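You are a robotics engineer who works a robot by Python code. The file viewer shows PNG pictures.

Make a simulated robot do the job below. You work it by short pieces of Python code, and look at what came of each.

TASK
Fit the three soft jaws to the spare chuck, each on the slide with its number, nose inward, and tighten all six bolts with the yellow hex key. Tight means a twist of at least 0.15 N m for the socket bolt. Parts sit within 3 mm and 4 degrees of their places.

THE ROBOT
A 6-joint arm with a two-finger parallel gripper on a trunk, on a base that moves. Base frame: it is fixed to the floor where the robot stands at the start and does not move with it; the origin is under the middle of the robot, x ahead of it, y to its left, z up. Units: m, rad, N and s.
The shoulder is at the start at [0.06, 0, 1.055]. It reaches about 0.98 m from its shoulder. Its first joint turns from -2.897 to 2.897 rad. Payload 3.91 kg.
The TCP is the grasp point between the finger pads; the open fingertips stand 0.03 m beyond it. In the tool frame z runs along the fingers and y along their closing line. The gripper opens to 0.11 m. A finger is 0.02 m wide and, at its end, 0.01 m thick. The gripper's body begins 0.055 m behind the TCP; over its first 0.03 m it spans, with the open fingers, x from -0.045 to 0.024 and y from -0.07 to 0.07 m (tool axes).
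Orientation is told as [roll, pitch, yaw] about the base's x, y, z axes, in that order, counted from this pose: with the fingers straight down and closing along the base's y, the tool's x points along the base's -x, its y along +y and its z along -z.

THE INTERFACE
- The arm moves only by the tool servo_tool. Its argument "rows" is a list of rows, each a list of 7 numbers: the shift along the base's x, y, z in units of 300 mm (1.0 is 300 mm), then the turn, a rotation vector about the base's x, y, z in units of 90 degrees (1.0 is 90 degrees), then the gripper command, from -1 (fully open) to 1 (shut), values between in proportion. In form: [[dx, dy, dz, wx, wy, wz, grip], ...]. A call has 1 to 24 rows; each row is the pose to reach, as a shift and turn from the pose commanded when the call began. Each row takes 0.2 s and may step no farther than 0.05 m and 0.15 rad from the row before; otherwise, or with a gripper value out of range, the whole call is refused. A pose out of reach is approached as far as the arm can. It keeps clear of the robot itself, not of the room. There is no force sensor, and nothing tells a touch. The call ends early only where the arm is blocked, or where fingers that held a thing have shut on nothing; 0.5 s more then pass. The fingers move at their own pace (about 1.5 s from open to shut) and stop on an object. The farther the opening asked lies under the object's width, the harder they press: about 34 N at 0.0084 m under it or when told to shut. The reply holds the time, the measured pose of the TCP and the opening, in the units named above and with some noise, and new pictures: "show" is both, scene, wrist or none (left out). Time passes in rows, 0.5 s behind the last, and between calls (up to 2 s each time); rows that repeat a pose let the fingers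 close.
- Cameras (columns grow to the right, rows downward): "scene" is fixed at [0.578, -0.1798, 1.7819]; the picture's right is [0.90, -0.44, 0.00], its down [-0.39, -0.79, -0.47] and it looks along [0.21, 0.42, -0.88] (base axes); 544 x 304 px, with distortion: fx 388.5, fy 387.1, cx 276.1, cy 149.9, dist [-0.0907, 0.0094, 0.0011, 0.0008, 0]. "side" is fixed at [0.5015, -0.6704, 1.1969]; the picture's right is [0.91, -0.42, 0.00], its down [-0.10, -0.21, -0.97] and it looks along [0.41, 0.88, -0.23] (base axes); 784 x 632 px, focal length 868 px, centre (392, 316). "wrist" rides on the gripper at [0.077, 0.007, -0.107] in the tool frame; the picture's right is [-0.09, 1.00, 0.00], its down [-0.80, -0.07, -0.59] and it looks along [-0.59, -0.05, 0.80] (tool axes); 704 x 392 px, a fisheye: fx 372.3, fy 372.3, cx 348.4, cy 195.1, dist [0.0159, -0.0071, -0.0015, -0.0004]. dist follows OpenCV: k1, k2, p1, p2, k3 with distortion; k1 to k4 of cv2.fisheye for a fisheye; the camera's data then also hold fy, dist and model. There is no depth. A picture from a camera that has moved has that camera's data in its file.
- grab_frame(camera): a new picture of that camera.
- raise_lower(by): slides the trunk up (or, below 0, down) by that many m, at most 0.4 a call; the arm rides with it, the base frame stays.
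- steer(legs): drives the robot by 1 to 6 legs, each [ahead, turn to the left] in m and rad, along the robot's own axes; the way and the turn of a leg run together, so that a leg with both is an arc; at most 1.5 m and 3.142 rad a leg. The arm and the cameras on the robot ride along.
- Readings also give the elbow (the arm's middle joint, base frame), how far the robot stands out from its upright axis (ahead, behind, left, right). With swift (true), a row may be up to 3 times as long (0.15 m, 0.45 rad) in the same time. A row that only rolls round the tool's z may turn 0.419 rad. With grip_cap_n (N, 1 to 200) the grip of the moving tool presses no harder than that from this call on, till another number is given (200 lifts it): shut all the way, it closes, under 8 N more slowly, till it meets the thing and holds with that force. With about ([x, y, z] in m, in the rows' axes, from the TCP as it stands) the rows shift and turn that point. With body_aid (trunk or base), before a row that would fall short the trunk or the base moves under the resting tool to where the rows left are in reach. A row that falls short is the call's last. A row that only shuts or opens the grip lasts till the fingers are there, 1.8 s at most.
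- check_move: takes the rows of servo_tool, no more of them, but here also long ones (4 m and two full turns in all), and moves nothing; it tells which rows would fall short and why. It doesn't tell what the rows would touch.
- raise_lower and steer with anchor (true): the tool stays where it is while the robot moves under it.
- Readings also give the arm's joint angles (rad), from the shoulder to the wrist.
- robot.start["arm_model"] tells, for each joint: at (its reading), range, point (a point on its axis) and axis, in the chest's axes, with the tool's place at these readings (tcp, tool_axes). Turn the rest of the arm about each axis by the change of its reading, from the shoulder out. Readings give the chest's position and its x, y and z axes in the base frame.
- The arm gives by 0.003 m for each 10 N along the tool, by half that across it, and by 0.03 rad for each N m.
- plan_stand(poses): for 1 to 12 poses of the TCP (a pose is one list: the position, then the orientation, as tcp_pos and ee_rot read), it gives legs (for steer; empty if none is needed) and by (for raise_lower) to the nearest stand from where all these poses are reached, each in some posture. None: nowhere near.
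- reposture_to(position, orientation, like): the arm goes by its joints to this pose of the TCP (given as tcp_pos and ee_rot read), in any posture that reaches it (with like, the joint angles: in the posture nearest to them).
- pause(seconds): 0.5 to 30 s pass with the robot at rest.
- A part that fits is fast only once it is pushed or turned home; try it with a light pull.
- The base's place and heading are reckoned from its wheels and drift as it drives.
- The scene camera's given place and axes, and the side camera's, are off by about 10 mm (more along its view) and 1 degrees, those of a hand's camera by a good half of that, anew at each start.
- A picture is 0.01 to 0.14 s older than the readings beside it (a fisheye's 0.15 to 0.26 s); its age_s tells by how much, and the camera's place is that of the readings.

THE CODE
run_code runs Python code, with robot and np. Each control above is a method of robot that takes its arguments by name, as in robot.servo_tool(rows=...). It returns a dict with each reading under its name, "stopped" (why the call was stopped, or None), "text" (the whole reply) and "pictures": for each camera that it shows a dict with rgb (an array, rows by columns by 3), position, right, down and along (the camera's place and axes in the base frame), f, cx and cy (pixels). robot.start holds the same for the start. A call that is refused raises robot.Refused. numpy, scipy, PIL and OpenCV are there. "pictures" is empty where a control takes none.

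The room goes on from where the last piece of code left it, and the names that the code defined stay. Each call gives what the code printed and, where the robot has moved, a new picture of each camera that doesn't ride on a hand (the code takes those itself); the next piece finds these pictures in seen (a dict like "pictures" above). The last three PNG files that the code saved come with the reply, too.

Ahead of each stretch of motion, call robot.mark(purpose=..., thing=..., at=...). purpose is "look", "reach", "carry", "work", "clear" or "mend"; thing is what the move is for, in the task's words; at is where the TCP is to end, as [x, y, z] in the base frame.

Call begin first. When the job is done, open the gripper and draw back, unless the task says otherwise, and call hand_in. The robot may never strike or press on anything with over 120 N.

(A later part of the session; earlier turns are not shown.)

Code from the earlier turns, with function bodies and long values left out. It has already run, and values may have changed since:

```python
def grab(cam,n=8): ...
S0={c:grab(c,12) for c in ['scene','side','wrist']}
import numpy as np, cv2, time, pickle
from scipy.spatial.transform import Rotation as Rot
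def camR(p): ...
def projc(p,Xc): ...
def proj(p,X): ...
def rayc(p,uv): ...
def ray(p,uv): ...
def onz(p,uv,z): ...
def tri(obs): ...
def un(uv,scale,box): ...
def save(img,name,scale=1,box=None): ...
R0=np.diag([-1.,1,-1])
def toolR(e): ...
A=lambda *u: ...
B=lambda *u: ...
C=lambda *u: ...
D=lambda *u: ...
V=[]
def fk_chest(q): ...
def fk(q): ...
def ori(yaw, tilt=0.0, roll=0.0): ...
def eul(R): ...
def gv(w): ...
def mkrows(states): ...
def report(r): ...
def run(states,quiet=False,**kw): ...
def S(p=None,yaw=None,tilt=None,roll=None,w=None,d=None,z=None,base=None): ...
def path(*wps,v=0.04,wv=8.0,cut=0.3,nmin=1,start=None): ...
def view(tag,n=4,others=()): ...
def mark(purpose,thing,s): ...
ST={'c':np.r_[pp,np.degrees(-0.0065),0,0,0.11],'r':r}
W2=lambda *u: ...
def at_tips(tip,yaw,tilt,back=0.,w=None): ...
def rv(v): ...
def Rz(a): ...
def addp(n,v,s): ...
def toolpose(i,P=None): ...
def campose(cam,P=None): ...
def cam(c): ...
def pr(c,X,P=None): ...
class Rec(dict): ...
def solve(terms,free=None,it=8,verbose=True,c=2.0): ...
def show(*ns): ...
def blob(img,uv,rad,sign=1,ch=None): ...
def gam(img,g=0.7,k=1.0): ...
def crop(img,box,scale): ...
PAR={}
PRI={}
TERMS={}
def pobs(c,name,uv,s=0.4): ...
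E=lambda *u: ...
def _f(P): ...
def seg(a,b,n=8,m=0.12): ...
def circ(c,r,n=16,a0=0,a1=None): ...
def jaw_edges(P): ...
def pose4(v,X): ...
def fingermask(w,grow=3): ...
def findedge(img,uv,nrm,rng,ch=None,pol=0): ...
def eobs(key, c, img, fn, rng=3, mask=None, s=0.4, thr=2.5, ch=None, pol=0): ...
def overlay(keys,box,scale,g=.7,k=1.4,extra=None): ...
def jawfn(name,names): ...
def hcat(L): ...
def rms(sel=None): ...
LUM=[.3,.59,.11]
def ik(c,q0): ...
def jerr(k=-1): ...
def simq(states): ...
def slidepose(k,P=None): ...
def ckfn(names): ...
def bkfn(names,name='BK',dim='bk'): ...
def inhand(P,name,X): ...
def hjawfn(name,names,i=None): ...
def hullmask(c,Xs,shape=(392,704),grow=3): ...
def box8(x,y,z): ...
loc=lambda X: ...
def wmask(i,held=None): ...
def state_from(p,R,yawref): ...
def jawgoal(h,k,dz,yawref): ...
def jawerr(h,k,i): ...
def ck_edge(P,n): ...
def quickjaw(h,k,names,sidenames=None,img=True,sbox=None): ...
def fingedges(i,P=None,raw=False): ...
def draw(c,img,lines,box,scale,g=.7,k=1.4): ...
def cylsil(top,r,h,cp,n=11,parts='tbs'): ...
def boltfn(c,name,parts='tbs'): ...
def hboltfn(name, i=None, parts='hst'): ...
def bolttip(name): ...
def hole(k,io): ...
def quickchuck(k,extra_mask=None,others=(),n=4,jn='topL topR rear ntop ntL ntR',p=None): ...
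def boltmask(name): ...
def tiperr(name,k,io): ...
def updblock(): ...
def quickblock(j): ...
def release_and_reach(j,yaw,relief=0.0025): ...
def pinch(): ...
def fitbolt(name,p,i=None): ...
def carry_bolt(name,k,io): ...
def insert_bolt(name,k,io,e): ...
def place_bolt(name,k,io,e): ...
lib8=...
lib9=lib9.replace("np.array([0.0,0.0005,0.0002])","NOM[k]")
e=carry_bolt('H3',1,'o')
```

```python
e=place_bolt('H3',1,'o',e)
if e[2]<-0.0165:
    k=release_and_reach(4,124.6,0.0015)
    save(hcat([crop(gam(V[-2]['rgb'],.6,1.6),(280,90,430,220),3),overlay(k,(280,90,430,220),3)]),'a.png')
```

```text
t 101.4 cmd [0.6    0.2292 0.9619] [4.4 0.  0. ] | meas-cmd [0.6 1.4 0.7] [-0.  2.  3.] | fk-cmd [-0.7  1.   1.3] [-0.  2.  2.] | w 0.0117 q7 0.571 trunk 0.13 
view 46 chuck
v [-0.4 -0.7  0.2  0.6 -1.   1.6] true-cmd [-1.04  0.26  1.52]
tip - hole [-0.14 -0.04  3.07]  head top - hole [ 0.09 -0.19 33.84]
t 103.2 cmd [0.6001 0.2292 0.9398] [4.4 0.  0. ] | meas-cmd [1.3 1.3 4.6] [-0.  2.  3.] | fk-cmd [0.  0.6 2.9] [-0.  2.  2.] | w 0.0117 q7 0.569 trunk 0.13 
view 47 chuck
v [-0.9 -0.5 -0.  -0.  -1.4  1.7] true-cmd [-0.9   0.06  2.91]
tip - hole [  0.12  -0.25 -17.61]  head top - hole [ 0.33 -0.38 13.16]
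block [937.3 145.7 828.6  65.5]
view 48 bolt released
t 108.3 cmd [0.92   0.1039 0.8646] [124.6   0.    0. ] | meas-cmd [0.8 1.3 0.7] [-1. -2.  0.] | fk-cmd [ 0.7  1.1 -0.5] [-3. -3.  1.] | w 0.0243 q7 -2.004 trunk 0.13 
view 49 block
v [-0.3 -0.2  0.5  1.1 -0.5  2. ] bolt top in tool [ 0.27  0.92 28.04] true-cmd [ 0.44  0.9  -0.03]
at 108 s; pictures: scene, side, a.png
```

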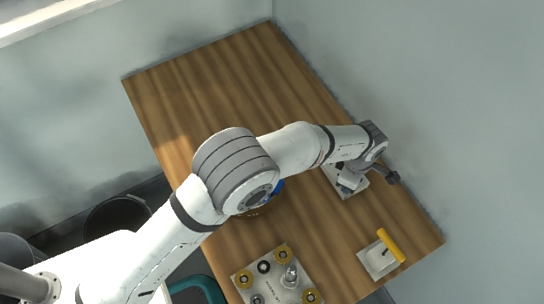

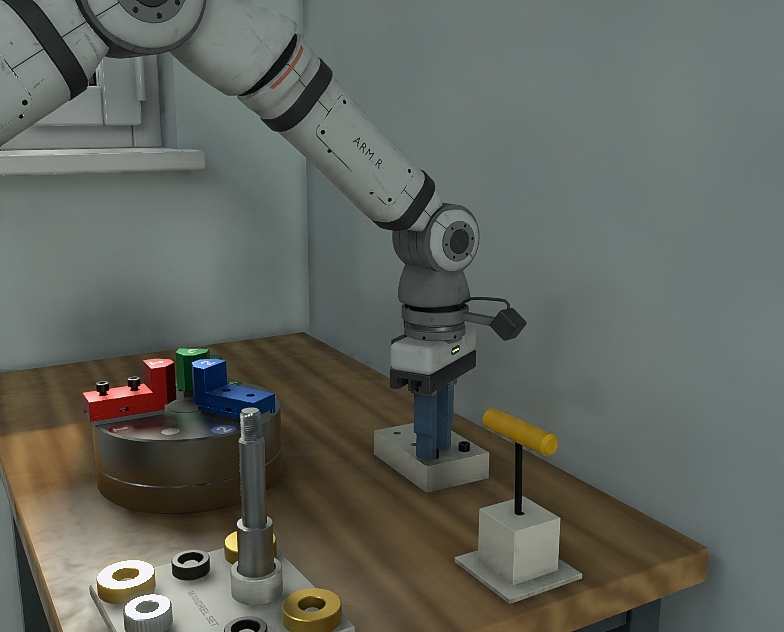

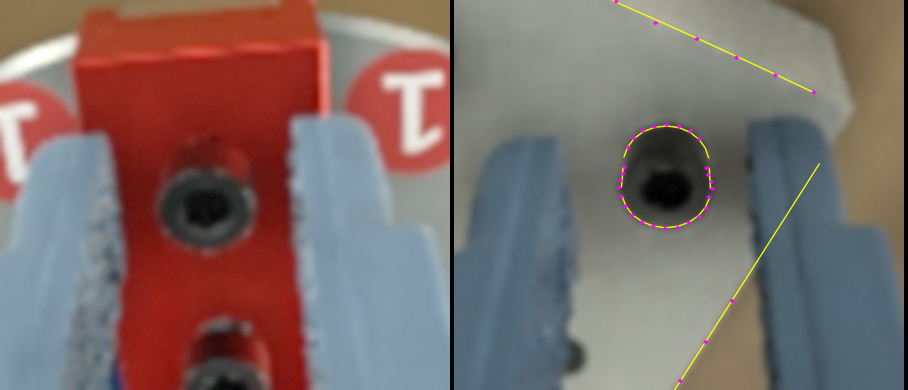

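```python
pinch(); e=carry_bolt('H4',2,'i')
```

```text
t 109.4 cmd [0.9196 0.1033 0.8603] [124.6   0.    0. ] | meas-cmd [-0.2  0.4  0.7] [-1. -2.  0.] | fk-cmd [0.3 0.3 0.7] [-4. -2.  0.] | w 0.0116 q7 -2.005 trunk 0.13 
view 50 bolt lifted
H4 [-0.44 -0.13 23.09 -2.05  3.32] +- [0.4  0.14 0.56 6.06 6.53]
t 113.9 cmd [0.7188 0.19   0.9662] [124.6   0.    0. ] | meas-cmd [0.7 0.6 1.6] [-0.  4.  0.] | fk-cmd [-0.3  0.3  1.9] [-0.  4.  0.] | w 0.0116 q7 -1.752 trunk 0.13 
view 51 chuck
v [ 0.1 -0.4 -0.2  0.6  0.9  1.4] true-cmd [-0.17 -0.04  1.74]
tip - hole [-0.42  0.17  7.44]  head top - hole [-0.28  0.28 38.22]
at 114 s; pictures: scene, side, a.png
```

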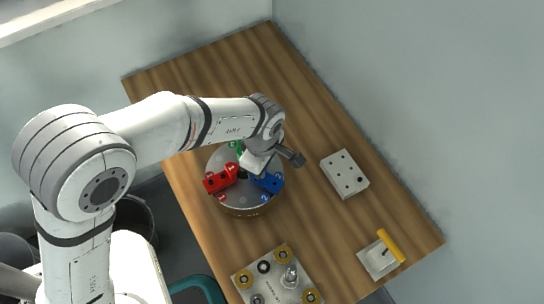

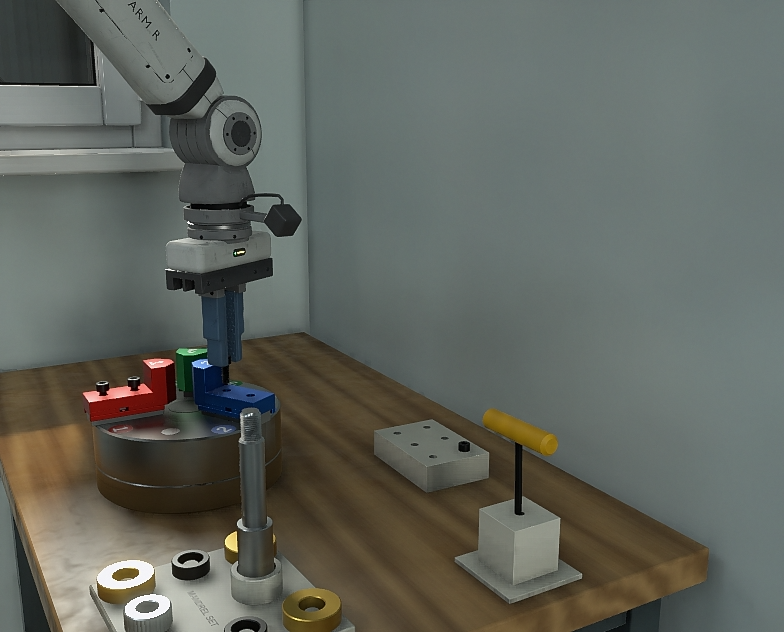

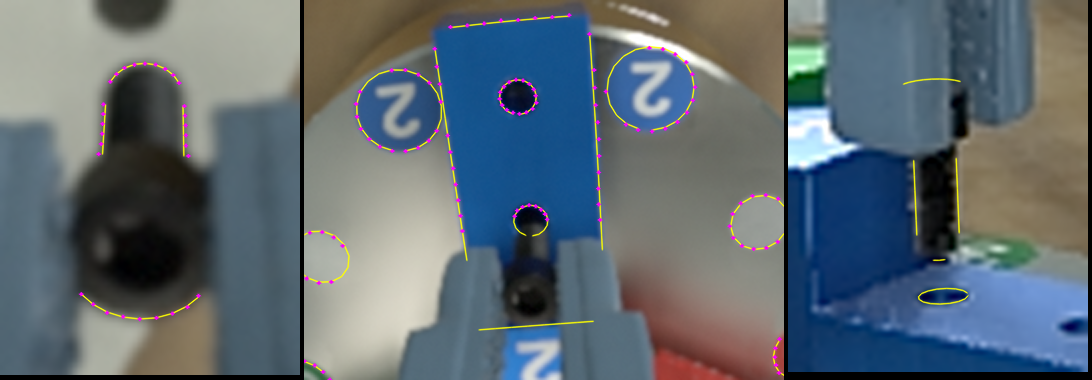

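```python
e=place_bolt('H4',2,'i',e)
assert e[2]<-0.0165
k=release_and_reach(5,124.6,0.0015)
save(hcat([crop(gam(V[-2]['rgb'],.6,1.6),(280,90,430,220),3),overlay(k,(280,90,430,220),3)]),'b.png')
pinch(); e=carry_bolt('H5',2,'o')
```

```text
t 116.1 cmd [0.7191 0.1899 0.9405] [124.6   0.    0. ] | meas-cmd [ 1.3 -0.3  2.4] [-2.  6.  2.] | fk-cmd [ 0.8 -0.5  2.4] [-1.  5.  1.] | w 0.0116 q7 -1.756 trunk 0.13 
view 52 chuck
v [-0.4 -0.8  0.1  0.2  1.3  1.2] true-cmd [ 0.43 -1.22  2.45]
tip - hole [  0.39  -1.16 -17.5 ]  head top - hole [ 0.59 -1.01 13.27]
block [937.4 145.7 828.6  65.7]
view 53 bolt released
t 119.7 cmd [0.9599 0.1066 0.8646] [124.6   0.    0. ] | meas-cmd [ 1.  -1.4  0.1] [ 3. -1.  1.] | fk-cmd [ 0.5 -1.  -0.4] [ 3. -1.  2.] | w 0.0245 q7 -2.021 trunk 0.13 
view 54 block
v [ 0.9  0.3  1.4 -0.   1.  -1.1] bolt top in tool [-1.38  0.6  29.13] true-cmd [ 1.4  -0.71  1.05]
t 120.8 cmd [0.9594 0.1068 0.86  ] [124.6   0.    0. ] | meas-cmd [-0.4  0.8  0.9] [ 3. -1.  1.] | fk-cmd [-0.2 -0.  -0.1] [ 3. -2.  1.] | w 0.0115 q7 -2.018 trunk 0.13 
view 55 bolt lifted
H5 [-0.15 -0.06 23.11 -6.67 15.1 ] +- [0.39 0.14 0.55 6.05 6.61]
t 125.2 cmd [0.7368 0.1643 0.9662] [124.6   0.    0. ] | meas-cmd [-0.8 -0.2 -1.6] [ 3. -1.  1.] | fk-cmd [-1.1  0.1 -0.6] [ 2. -1.  2.] | w 0.0115 q7 -1.820 trunk 0.13 
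view 56 chuck
v [-0.6 -0.4 -0.   0.8  0.7  0.6] true-cmd [-1.61 -0.34 -0.67]
tip - hole [-1.61  0.03  5.03]  head top - hole [-1.71  0.43 35.8 ]
at 125 s; pictures: scene, side, b.png, a.png
```

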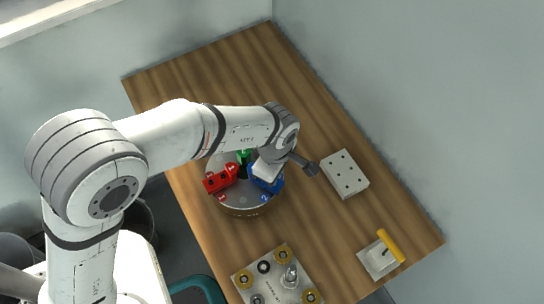

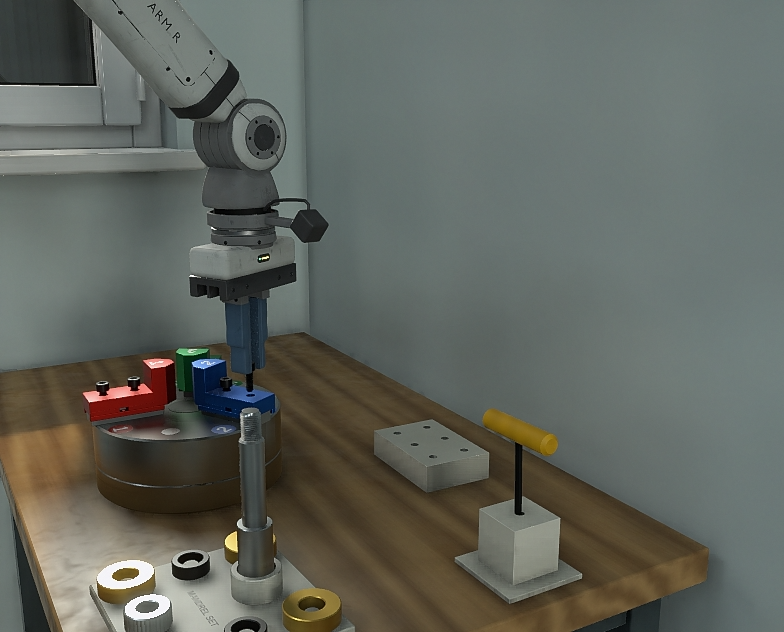

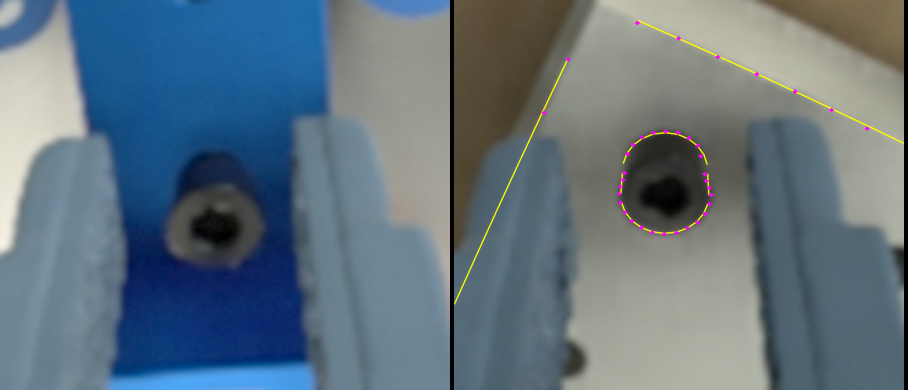

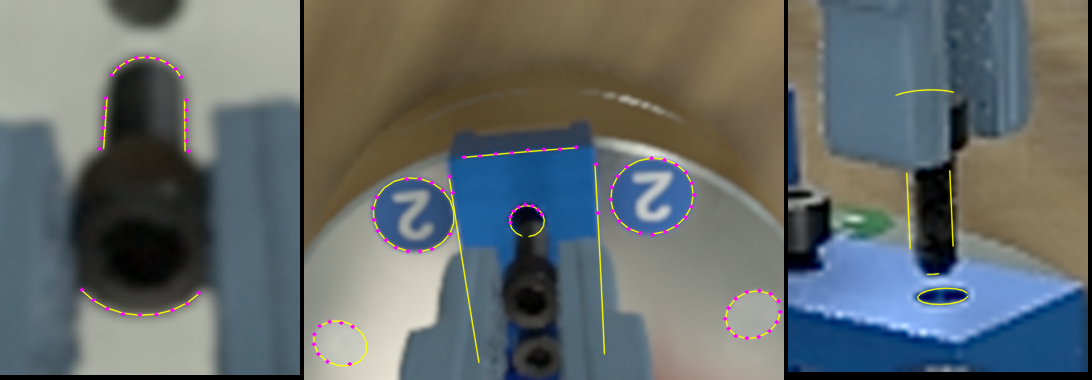

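```python
e=place_bolt('H5',2,'o',e)
lib10=r'''
def cylside(a,b,r,cp,n=10,m=.05,sides=(1,-1)):
    u=(b-a)/np.linalg.norm(b-a); v=(cp-a)-u*((cp-a)@u); d=np.linalg.norm(v); v=v/d; nn=np.cross(u,v); c=r/d; s=np.sqrt(1-c*c)
    return [seg(a+r*(c*v+k*s*nn),b+r*(c*v+k*s*nn),n,m) for k in sides]
def keylines(P,cp,spec):
    # key frame: origin handle centre, x along handle, z up; cp camera in key frame
    hr,hl,ch,L=P['key']; out=[]; ex=np.array([1.,0,0]); ez=np.array([0,0,1.])
    for it in spec:
        if it[0]=='sh': out+=cylside(-ez*it[1],-ez*it[2],P[it[3]][0],cp,12)
        if it[0]=='shT': out+=cylside(-ez*(L-it[1]),-ez*(L-it[2]),P[it[3]][0],cp,12)
        if it[0]=='h': out+=cylside(ex*it[1],ex*it[2],hr,cp,8,sides=it[3] if len(it)>3 else (1,-1))
        if it[0] in('e','f'):   # end circle: sign, centre angle, half span;  e: chamfer start, f: end face
            a=np.linspace(it[2]-it[3],it[2]+it[3],9); rr=hr if it[0]=='e' else hr-ch; x=hl-ch if it[0]=='e' else hl
            out.append(np.c_[0*a+it[1]*x,rr*np.cos(a),rr*np.sin(a)])
        if it[0]=='tip':
            a=np.arctan2(cp[1],cp[0]); out.append(circ([0,0,-L],it[1],4,a-.5,a+.5))
    return out
def keyR(P): return rv(np.r_[P['KY'][3:5],0])@Rz(P['KY'][5])
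def keyfn(c,spec):
    def fn(P):
        R=keyR(P); o=P['KY'][:3]; return [x@R.T+o for x in keylines(P,R.T@(campose(c,P)[0]-o),spec)]
    return fn
'''
exec(lib10); open('lib10.py','w').write(lib10)
addp('key',[.0092,.043,.002,.12],[.001,.002,.001,.02]); addp('KY',[.8995,-.0905,.929,0,-0.02,np.radians(94.5)],[.005]*3+[.05]*3)
for c in('side',1,2,10,'scene'): addp('sr%s'%c,[.003],.0005)
KSP={'side':[('sh',.018,.07,'srside'),('h',-.034,.038),('e',1,0.6,1.2),('f',-1,-1.0,1.2)],1:[('sh',.06,.072,'sr1'),('h',.012,.038),('e',1,1.0,1.0)],2:[('sh',.035,.072,'sr2')],10:[('sh',.022,.071,'sr10'),('h',-.015,.038,(1,)),('e',1,-1.2,1.0)],'scene':[('h',-.038,.038),('f',1,1.57,1.0),('e',-1,1.57,1.0)]}
for rng in(6,3,2):
    for c,sp_ in KSP.items():
        img=S0[c]['rgb'] if isinstance(c,str) else V[c]['rgb']
        eobs(('k',c),c,img,keyfn(c,sp_),rng if c!='scene' else 2,None if isinstance(c,str) else wmask(c),ch=LUM,s=.4 if c!='scene' else .8)
    solve([TERMS[('k',c)] for c in KSP],free=['KY','key']+['sr%s'%c for c in KSP])
show('KY','key','srside','sr1','sr2','sr10','KS'); rms(lambda k:k[0]=='k')
save(hcat([overlay([('k','side')],(475,400,565,525),4),overlay([('k',10)],(580,0,704,225),2.3),overlay([('k',1)],(195,110,280,235),4),overlay([('k',2)],(145,185,200,280),4)]),'a.png')
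```

```text
t 125.9 cmd [0.7376 0.1642 0.9627] [124.6   0.    0. ] | meas-cmd [ 1.   1.2 -1.3] [ 3. -1.  1.] | fk-cmd [-0.1 -0.2 -0.8] [ 2. -1.  2.] | w 0.0115 q7 -1.822 trunk 0.13 
view 57 chuck
v [-0.6  0.9  0.1  0.7 -0.1  0.6] true-cmd [-0.74  0.71 -0.63]
tip - hole [0.11 0.97 1.55]  head top - hole [-0.02  1.38 32.32]
t 128.0 cmd [0.7375 0.1636 0.9421] [124.6   0.    0. ] | meas-cmd [-0.8  0.6  0.9] [4. 1. 1.] | fk-cmd [-0.8 -0.2  0.8] [4. 1. 2.] | w 0.0115 q7 -1.827 trunk 0.13 
view 58 chuck
v [ 0.1 -0.1 -0.6 -0.9 -0.8  0.1] true-cmd [-0.68 -0.33  0.25]
tip - hole [  0.03  -0.73 -18.12]  head top - hole [-0.06 -0.33 12.65]
chi2/n 0.89 n 184 it 7
chi2/n 0.51 n 183 it 7
chi2/n 0.31 n 169 it 7
KY [ 898.43  -87.66  929.58  -27.99  -27.6  1665.99] +- [0.09 0.07 0.05 1.36 2.14 3.17]
key [  9.24  41.66   2.94 120.  ] +- [ 0.04  0.18  0.17 20.  ]
srside [2.98] +- [0.07]
sr1 [3.04] +- [0.06]
sr2 [3.18] +- [0.04]
sr10 [3.17] +- [0.04]
KS [900.59 -90.88 854.31  93.81] +- [0.42 0.44 0.58 3.05]
{('k', 'side'): 1.05, ('k', 1): 0.73, ('k', 2): 0.17, ('k', 10): 0.8, ('k', 'scene'): 0.21}
at 128 s; pictures: scene, side, a.png
```

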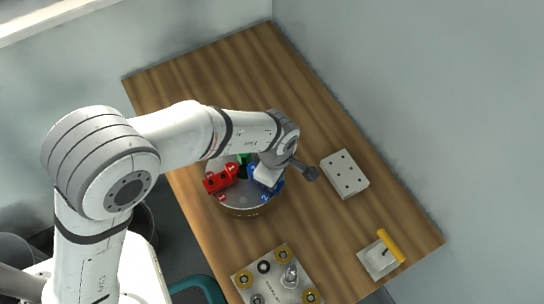

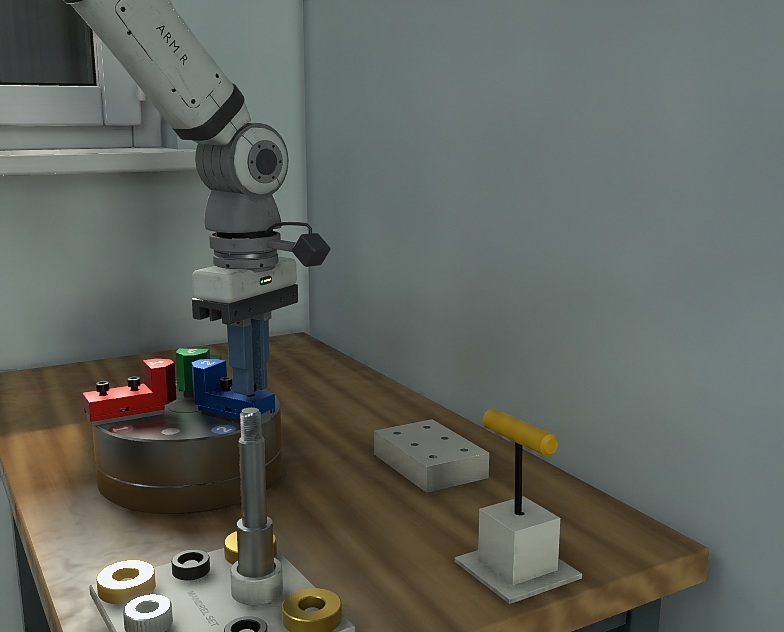

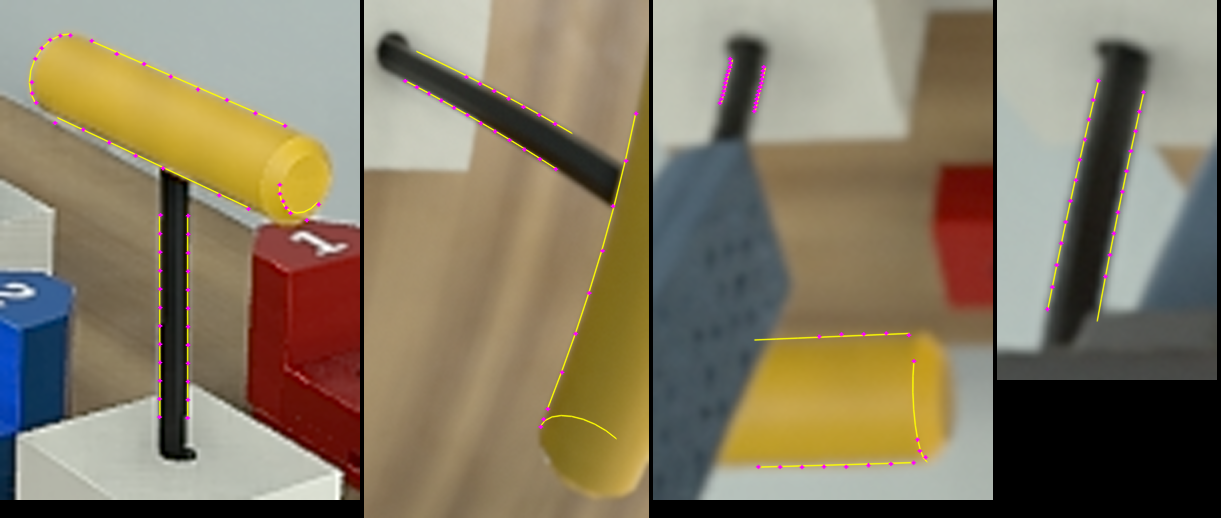

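```python
def keygrip(zh,w):
    R=keyR(PAR)@R0; s=state_from(PAR['KY'][:3]-R[:,2]*zh,R,95); s[6]=w; return s
mark('clear','socket bolt',S(z=0.975))
run([S(d=[0,0,0.0005]),S(d=[0,0,0.0005],w=0.024)],quiet=True); view('bolt released',4,others=('side',))
g=keygrip(0.052,0.038); mark('reach','yellow hex key',keygrip(-0.024,0.038))
st=path(S(z=0.99),S(base=g,d=[-0.005,0.005,0.04]),g,cut=0.5); print(np.array(st)[:,:3].round(3).tolist())
r=run(st)
p=view('key near',4,others=('side','scene')); i=len(V)-1; addp('v%d'%i,np.zeros(6),[.001]*3+[.0015]*3)
save(gam(p['rgb'],.7,1.3),'w.png',2,(100,0,604,280))
```

```text
view 59 bolt released
[[0.738, 0.164, 0.957], [0.744, 0.153, 0.98], [0.763, 0.124, 0.991], [0.781, 0.094, 0.997], [0.8, 0.064, 1.003], [0.82, 0.034, 1.007], [0.839, 0.003, 1.01], [0.858, -0.027, 1.012], [0.877, -0.057, 1.012], [0.892, -0.081, 1.006], [0.896, -0.085, 0.99], [0.897, -0.086, 0.983], [0.897, -0.086, 0.982]]
t 131.9 cmd [ 0.897  -0.0862  0.9815] [95.4 -1.7 -1.4] | meas-cmd [-0.7  0.6  0.9] [-3.  2.  1.] | fk-cmd [-1.5  0.6  0.3] [-1.  1.  1.] | w 0.0372 q7 -1.784 trunk 0.13 
view 60 key near
at 132 s; pictures: scene, side, w.png
```

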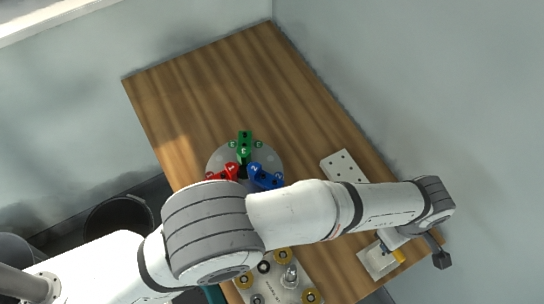

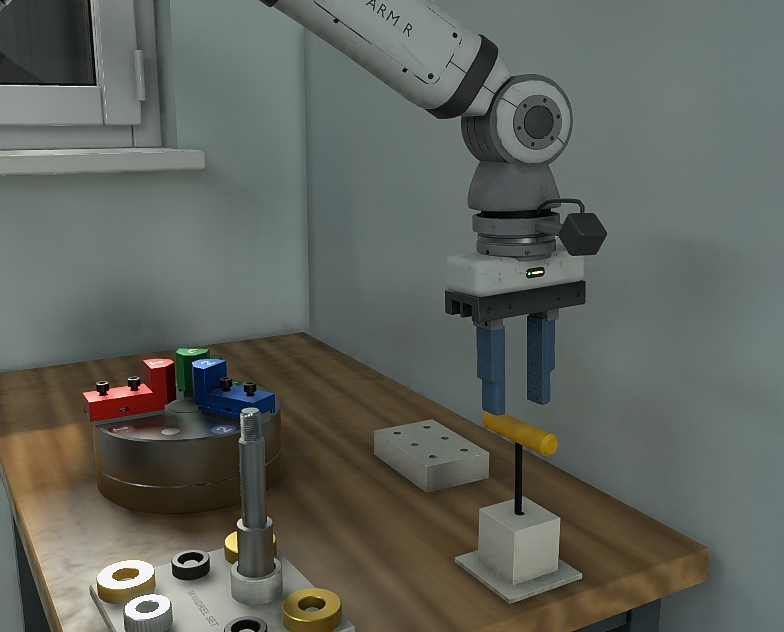

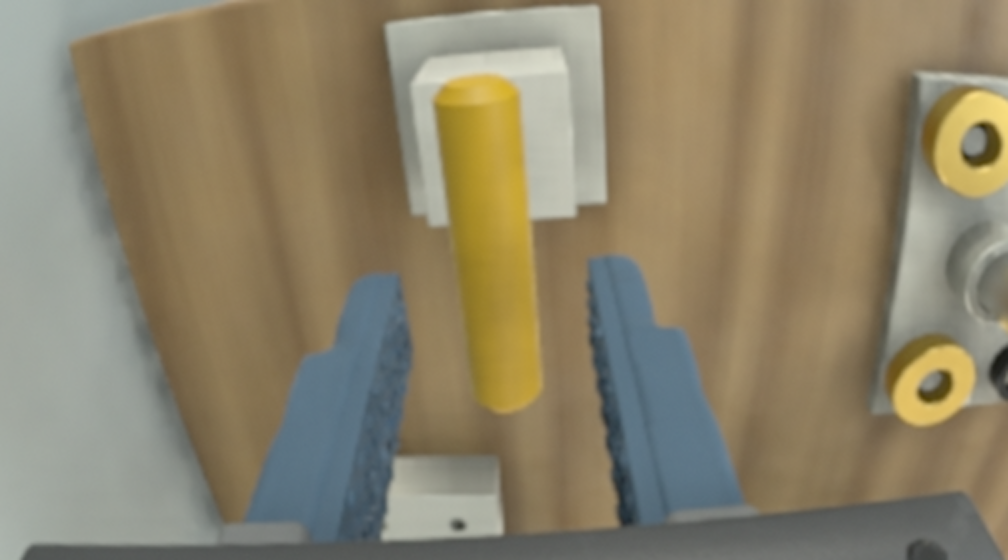

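```python
i=60
KSP={'side':[('sh',.018,.07,'srside'),('h',-.034,.038),('e',1,0.6,1.2),('e',-1,3.7,1.2)],1:[('sh',.06,.072,'sr1'),('h',.012,.038)],2:[('sh',.035,.072,'sr2')],10:[('sh',.022,.071,'sr10'),('h',-.015,.038,(1,))],60:[('h',-.036,.038),('e',1,1.57,1.1),('f',-1,-1.57,0.9)]}
for rng in(6,3,2):
    eobs(('e',60,'KS'),60,V[60]['rgb'],lambda P:bkfn('t2 t3 t1','KP','kp')(P)+[bkfn('t0','KS','ks')(P)[0][:3],bkfn('t3','KS','ks')(P)[0]],min(rng,4),wmask(60),ch=LUM,s=.5,thr=1.5)
    for c,sp_ in KSP.items():
        img=S0[c]['rgb'] if isinstance(c,str) else V[c]['rgb']
        eobs(('k',c),c,img,keyfn(c,sp_),rng if c!='side' else 2.5,None if isinstance(c,str) else wmask(c),ch=None if c==60 else LUM)
    solve([TERMS[('k',c)] for c in KSP]+[TERMS[('e',60,'KS')]],free=['KY','key','v60']+['sr%s'%c for c in KSP])
show('KY','key','v60'); rms(lambda k:k[0]=='k')
pt,Rt=toolpose(60); print('key in tool',Rt.T@(PAR['KY'][:3]-pt)*1e3,'true-cmd',(pt-ST['c'][:3])*1e3)
I1=overlay([('k',60),('e',60,'KS')],(280,0,420,220),3)
g=keygrip(-0.024,0.030); g[:3]-=PAR['v60'][:3]*[1,1,0.5]+[0,0.0003,0.0003]
r=run(path(g,v=0.025))
p=view('key at',4,others=('side',)); i=len(V)-1; addp('v%d'%i,PAR['v60'].copy(),[.001]*3+[.001]*3)
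for rng in(6,3):
    eobs(('k',i),i,p['rgb'],keyfn(i,[('h',-.036,.0),('f',-1,-1.57,0.9)]),rng,wmask(i))
    eobs(('e',i,'KS'),i,p['rgb'],lambda P:bkfn('t2 t3 t1','KP','kp')(P),min(rng,4),wmask(i),ch=LUM,s=.5,thr=1.5)
    solve([TERMS[('k',i)],TERMS[('e',i,'KS')]],free=['v%d'%i])
pt,Rt=toolpose(i); print('key in tool',Rt.T@(PAR['KY'][:3]-pt)*1e3,'tip',Rt.T@(PAR['KY'][:3]-keyR(PAR)[:,2]*.122-pt)*1e3,Rot.from_matrix(Rt.T@keyR(PAR)@R0).as_rotvec()); show('v%d'%i)
save(hcat([I1,overlay([('k',i),('e',i,'KS')],(240,30,470,280),2.6)]),'a.png')
```

```text
chi2/n 0.49 n 229 it 6
chi2/n 0.47 n 229 it 6
chi2/n 0.42 n 223 it 6
KY [ 898.51  -87.73  929.53  -26.66  -25.93 1670.77] +- [0.06 0.08 0.05 1.46 1.87 1.95]
key [  9.19  41.53   2.6  120.  ] +- [ 0.04  0.26  0.34 20.  ]
v60 [ 0.85  0.77 -2.17  0.3   1.99 -0.32] +- [0.11 0.25 0.31 1.31 0.79 1.27]
{('k', 'side'): 1.18, ('k', 1): 0.83, ('k', 2): 0.17, ('k', 10): 0.77, ('k', 'scene'): 0.23, ('k', 60): 1.09}
key in tool [ 1.587  -0.8149 50.2263] true-cmd [-0.6623  1.3963 -1.8807]
t 133.6 cmd [ 0.8983 -0.0894  0.9063] [95.7 -1.7 -1.3] | meas-cmd [-0.3  1.4  0.5] [-3.  3. -4.] | fk-cmd [-1.4  0.1  1.3] [-1.  2. -3.] | w 0.0315 q7 -1.785 trunk 0.13 
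view 61 key at
chi2/n 0.42 n 40 it 6
chi2/n 0.42 n 50 it 4
key in tool [  1.156   -1.6065 -23.4906] tip [ 0.8139 -2.0445 98.5082] [ 0.0036 -0.0028 -0.003 ]
v61 [ 0.45  1.91 -1.65 -1.78  1.53  0.22] +- [0.04 0.1  0.28 0.66 0.52 0.91]
at 134 s; pictures: scene, side, a.png
```

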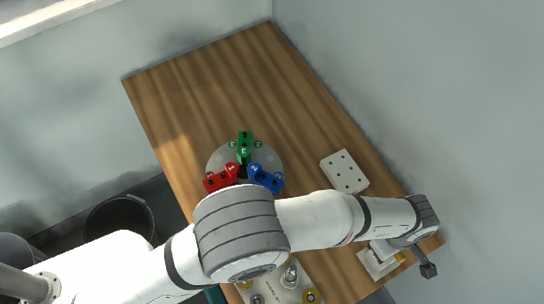

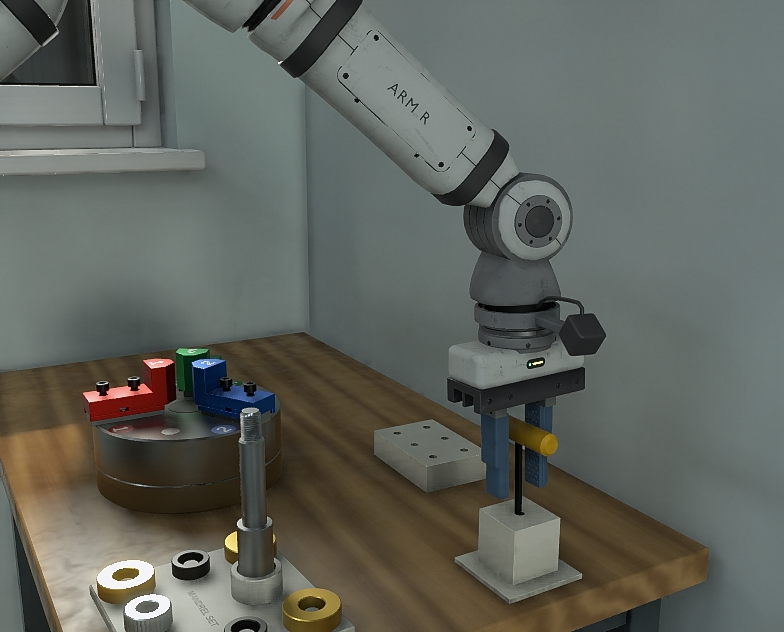

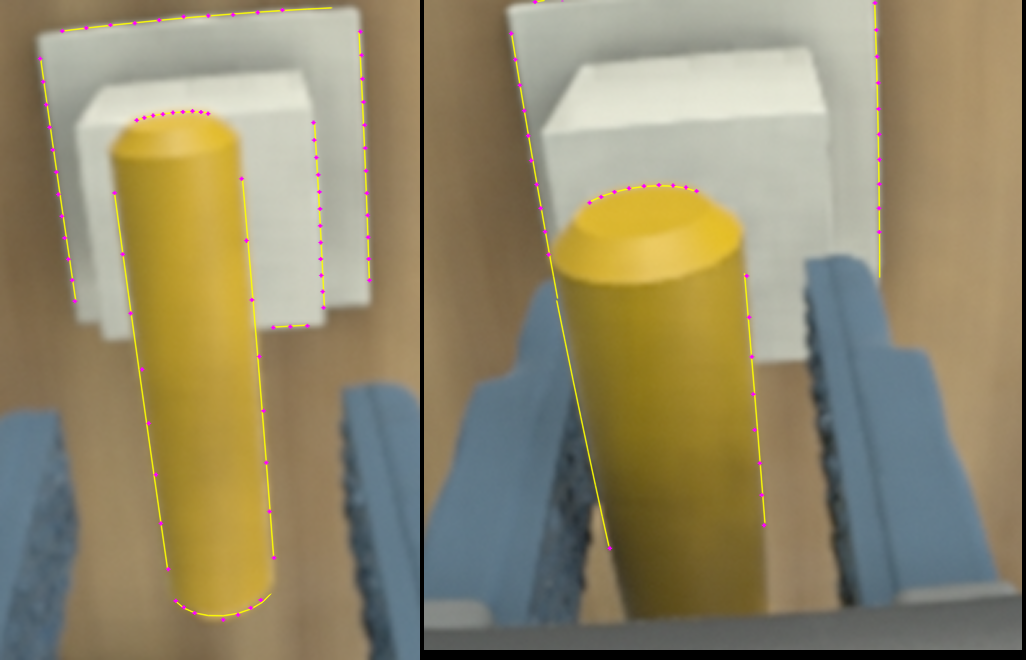

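```python
d=Rt@np.array([0.0009,-0.0016,0.0005])
r=run([S(d=d*u,w=0.025) for u in(.6,1,1)])
def keyat():
    p=view('key at',4,others=('side',)); i=len(V)-1; addp('v%d'%i,PAR['v60'].copy(),[.001]*3+[.001]*3)
    for rng in(6,3):
        eobs(('k',i),i,p['rgb'],keyfn(i,[('h',-.036,.0),('f',-1,-1.57,0.9)]),rng)
        eobs(('e',i,'KS'),i,p['rgb'],lambda P:bkfn('t2 t3 t1','KP','kp')(P)+bkfn('t2','KS','ks')(P),min(rng,4),wmask(i),ch=LUM,s=.5,thr=1.5)
        solve([TERMS[('k',i)],TERMS[('e',i,'KS')]],free=['v%d'%i])
    pt,Rt=toolpose(i); print('key in tool',Rt.T@(PAR['KY'][:3]-pt)*1e3,'tip',Rt.T@(PAR['KY'][:3]-keyR(PAR)[:,2]*.122-pt)*1e3,Rot.from_matrix(Rt.T@keyR(PAR)@R0).as_rotvec()); show('v%d'%i)
    return i
i=keyat()
save(hcat([overlay([('k',i),('e',i,'KS')],(240,10,470,280),2.4),draw('side',V[i]['side']['rgb'],fingedges(i)+keyfn('side',[('sh',.018,.07,'srside')])(PAR),(470,395,570,520),5.2)]),'a.png')
```

```text
t 134.3 cmd [ 0.9    -0.0902  0.9059] [95.7 -1.7 -1.3] | meas-cmd [ 1.3  0.7 -1.3] [-3.  3. -4.] | fk-cmd [ 0.1 -0.2  0.3] [-1.  2. -4.] | w 0.0256 q7 -1.785 trunk 0.13 
view 62 key at
chi2/n 1.51 n 70 it 7
chi2/n 0.94 n 64 it 6
key in tool [ -0.5644   1.1332 -25.2887] tip [-1.0254  0.6989 96.7096] [ 0.0036 -0.0038 -0.0041]
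v62 [ 0.22  1.47 -1.88 -2.63  1.36  0.12] +- [0.04 0.09 0.24 0.64 0.52 0.91]
at 134 s; pictures: scene, side, a.png
```

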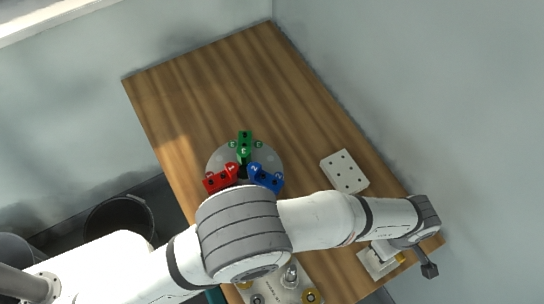

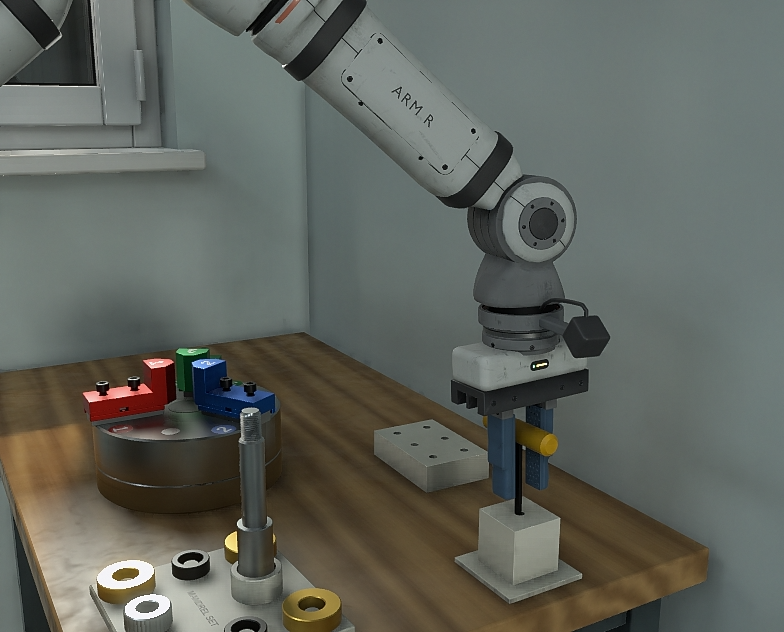

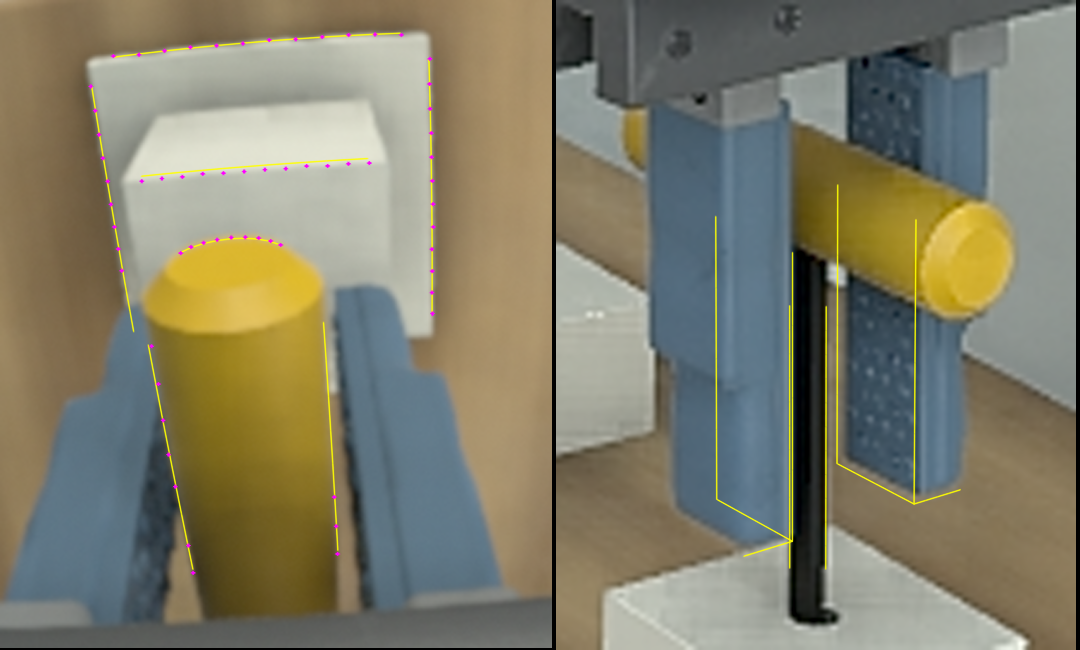

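```python
def sidefing(i):
    def fn(P):
        p,R=toolpose(i,P); cp=R.T@(campose('side',P)[0]-p); sx,sy=np.sign(cp[:2]); w=P['w%d'%i][0]/2; a=0.0097
        L=[seg([sx*a,sy*w,.026],[sx*a,sy*w,-.006],10),seg([-sx*a,-sy*w,.026],[-sx*a,-sy*w,-.006],10),seg([-a,-sy*w,.03],[a,-sy*w,.03],6,.15)]
        return [x@R.T+p for x in L]
    return fn
keys=[]
for j in(60,61,62):
    addp('w%d'%j,[V[j]['r']['grip_width']],0.0004); PRI['v%d'%j]=(np.zeros(6),np.array([.001]*3+[.0015]*3))
    KSP[j]=[('h',-.036,.038 if j==60 else 0.0),('f',-1,-1.57,0.9),('e',-1,1.57,0.9)]+([('e',1,1.57,1.1)] if j==60 else [])
for rng in(3,2):
    for c,sp_ in KSP.items():
        img=S0[c]['rgb'] if isinstance(c,str) else V[c]['rgb']
        eobs(('k',c),c,img,keyfn(c,sp_),rng,None if c in('side',61,62) else wmask(c),ch=LUM,thr=1.5)
    for j in(60,61,62): eobs(('f',j),'side',V[j]['side']['rgb'],sidefing(j),rng,s=.5,ch=[-.5,0,.5] )
    solve([TERMS[('k',c)] for c in KSP]+[TERMS[('e',j,'KS')] for j in(60,61,62,10,1,'side')]+[TERMS[('f',j)] for j in(60,61,62)]+[TERMS['tieKS']],free=['KY','key','v60','v61','v62','w60','w61','w62','KS','KP','ks','kp']+['sr%s'%c for c in KSP])
show('KY','key','v60','v61','v62','KS'); rms(lambda k:k[0] in'kf')
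for i in(61,62):
    pt,Rt=toolpose(i); print('key in tool',Rt.T@(PAR['KY'][:3]-pt)*1e3,'tip',Rt.T@(PAR['KY'][:3]-keyR(PAR)[:,2]*.122-pt)*1e3,Rot.from_matrix(Rt.T@keyR(PAR)@R0).as_rotvec(),'true-cmd',(pt-V[i]['c'][:3])*1e3)
save(hcat([overlay([('k',i),('e',i,'KS')],(270,10,440,280),2),overlay([('f',61)],(470,420,570,520),5),overlay([('f',62)],(470,420,570,520),5)]),'a.png')
```

```text
chi2/n 0.43 n 564 it 7
chi2/n 0.38 n 554 it 5
KY [ 898.41  -87.78  929.58  -25.9   -27.87 1667.41] +- [0.05 0.07 0.05 1.33 1.76 1.35]
key [  9.34  42.12   2.87 120.  ] +- [ 0.02  0.09  0.08 20.  ]
v60 [ 0.42 -0.06 -0.41 -0.15 -0.82 -1.27] +- [0.09 0.12 0.18 0.97 0.78 1.22]
v61 [ 0.29  0.68  0.09 -1.07 -0.49 -0.13] +- [0.07 0.12 0.19 0.98 0.8  1.22]
v62 [ 0.08  0.39 -0.22 -1.14 -0.42 -0.1 ] +- [0.07 0.12 0.19 0.97 0.79 1.22]
KS [900.57 -90.73 854.35  92.5 ] +- [0.07 0.07 0.1  1.48]
{'fing': 1.24, 'fingside': 0.51, ('k', 'side'): 1.06, ('k', 1): 0.7, ('k', 2): 0.19, ('k', 10): 0.94, ('k', 'scene'): 0.28, ('k', 60): 1.15, ('k', 61): 1.02, ('k', 62): 1.52, ('f', 60): 0.84, ('f', 61): 0.94, ('f', 62): 0.57}
key in tool [ -0.0793  -1.7916 -21.8342] tip [ -0.4293  -2.2219 100.1646] [ 0.0035 -0.0029  0.    ] true-cmd [-1.11    0.7698  1.3917]
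key in tool [ -1.6608   0.986  -23.7108] tip [-2.0321  0.5397 98.2878] [ 0.0037 -0.003  -0.001 ] true-cmd [0.1573 0.1598 0.066 ]
at 134 s; pictures: a.png
```

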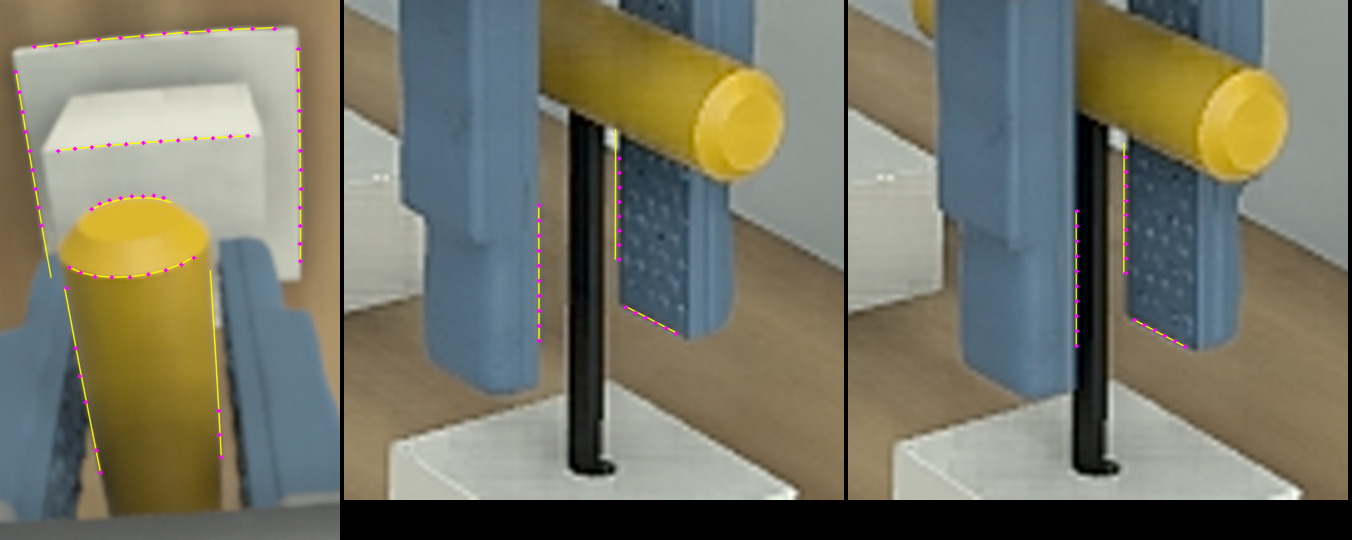

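```python
d=Rt@np.array([-0.0018,0.0006,0.0])
r=run([S(d=d*u) for u in(.6,.95,1)])
def keyat():
    p=view('key at',4,others=('side',)); i=len(V)-1; addp('v%d'%i,np.zeros(6),[.001]*3+[.0015]*3); addp('w%d'%i,[p['r']['grip_width']],0.0004)
    for rng in(5,2):
        eobs(('k',i),i,p['rgb'],keyfn(i,KSP[62]),rng,ch=LUM,thr=1.5)
        eobs(('e',i,'KS'),i,p['rgb'],lambda P:bkfn('t2 t3 t1','KP','kp')(P)+bkfn('t2','KS','ks')(P),min(rng,4),wmask(i),ch=LUM,s=.5,thr=1.5)
        eobs(('f',i),'side',p['side']['rgb'],sidefing(i),2,s=.5,ch=[-.5,0,.5] )
        solve([TERMS[('k',i)],TERMS[('e',i,'KS')],TERMS[('f',i)]],free=['v%d'%i,'w%d'%i],verbose=False)
    pt,Rt=toolpose(i); t=Rt.T@(PAR['KY'][:3]-keyR(PAR)[:,2]*.122-pt); print('key in tool',Rt.T@(PAR['KY'][:3]-pt)*1e3,'tip',t*1e3); show('v%d'%i)
    return t
t=keyat()
if np.hypot(t[0],t[1])<0.0006:
    r=run([S(w=0.0)]); KEYHOME=ST['c'].copy(); p=view('key closed',4,others=('side',))
```

```text
t 135.0 cmd [ 0.8992 -0.0885  0.9058] [95.7 -1.7 -1.3] | meas-cmd [ 0.5 -0.1 -0.6] [-3.  3. -4.] | fk-cmd [-0.1  0.  -0.9] [-1.  4. -4.] | w 0.0256 q7 -1.782 trunk 0.13 
view 63 key at
key in tool [ -0.273    0.6809 -24.4189] tip [-0.734   0.2163 97.5794]
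v63 [ 0.64 -0.28  0.25 -2.29 -2.22  0.4 ] +- [0.04 0.07 0.16 0.61 0.54 1.1 ]
at 135 s; pictures: scene, side
```

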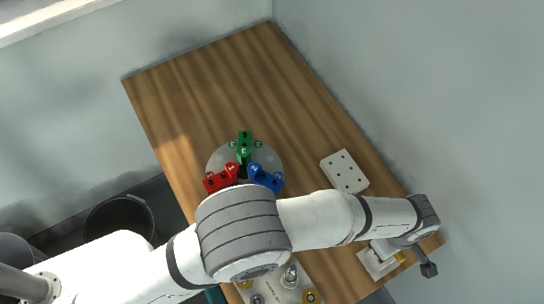

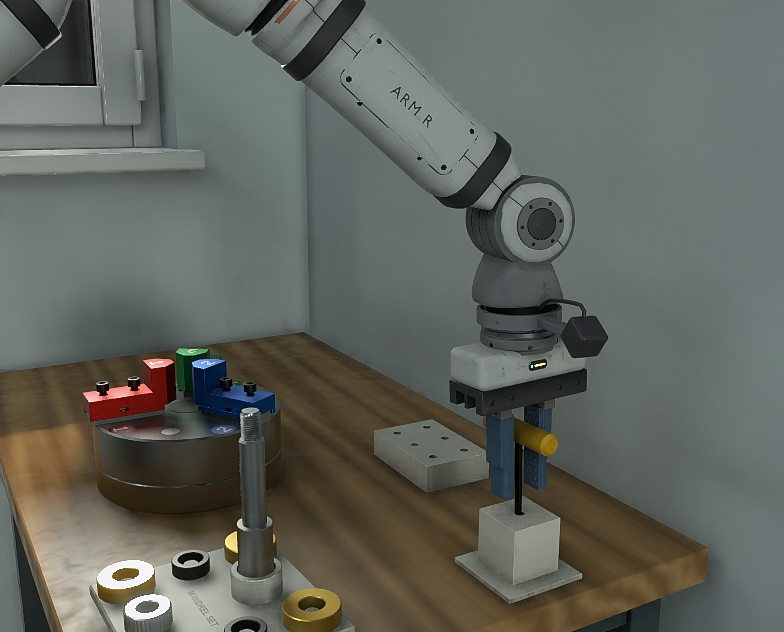

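```python
r=run([S(d=[-0.0003,0.0003,0]),S(d=[-0.0003,0.0003,0],w=0.0)]); KEYHOME=ST['c'].copy(); p=view('key closed',4,others=('side',))
assert 0.015<r['grip_width']<0.021
mark('carry','yellow hex key',hole(2,'o')+[0,0,0.107])
kz=keyR(PAR)[:,2]
r=run(path(S(d=kz*0.055),S(d=kz*0.085,tilt=0,roll=0),v=0.018))
p=view('key lifted',8,others=('side',)); i=len(V)-1
save(hcat([crop(gam(p['side']['rgb'],.6,1.3),(470,310,570,530),4),crop(gam(p['rgb'],.6,1.3),(280,20,420,200),4.8)]),'a.png')
```

```text
t 135.7 cmd [ 0.8989 -0.0882  0.9058] [95.7 -1.7 -1.3] | meas-cmd [-0.   0.3 -0.1] [-3.  3. -4.] | fk-cmd [-0.8 -0.1 -1.2] [-1.  3. -2.] | w 0.0178 q7 -1.784 trunk 0.13 
view 64 key closed
t 137.7 cmd [ 0.8965 -0.086   0.9908] [95.7  0.   0. ] | meas-cmd [ 0.3 -0.3 -0.8] [-6.  0. -1.] | fk-cmd [-0.1 -0.7 -1.3] [-3. -1. -1.] | w 0.0178 q7 -1.810 trunk 0.13 
view 65 key lifted
at 138 s; pictures: scene, side, a.png
```

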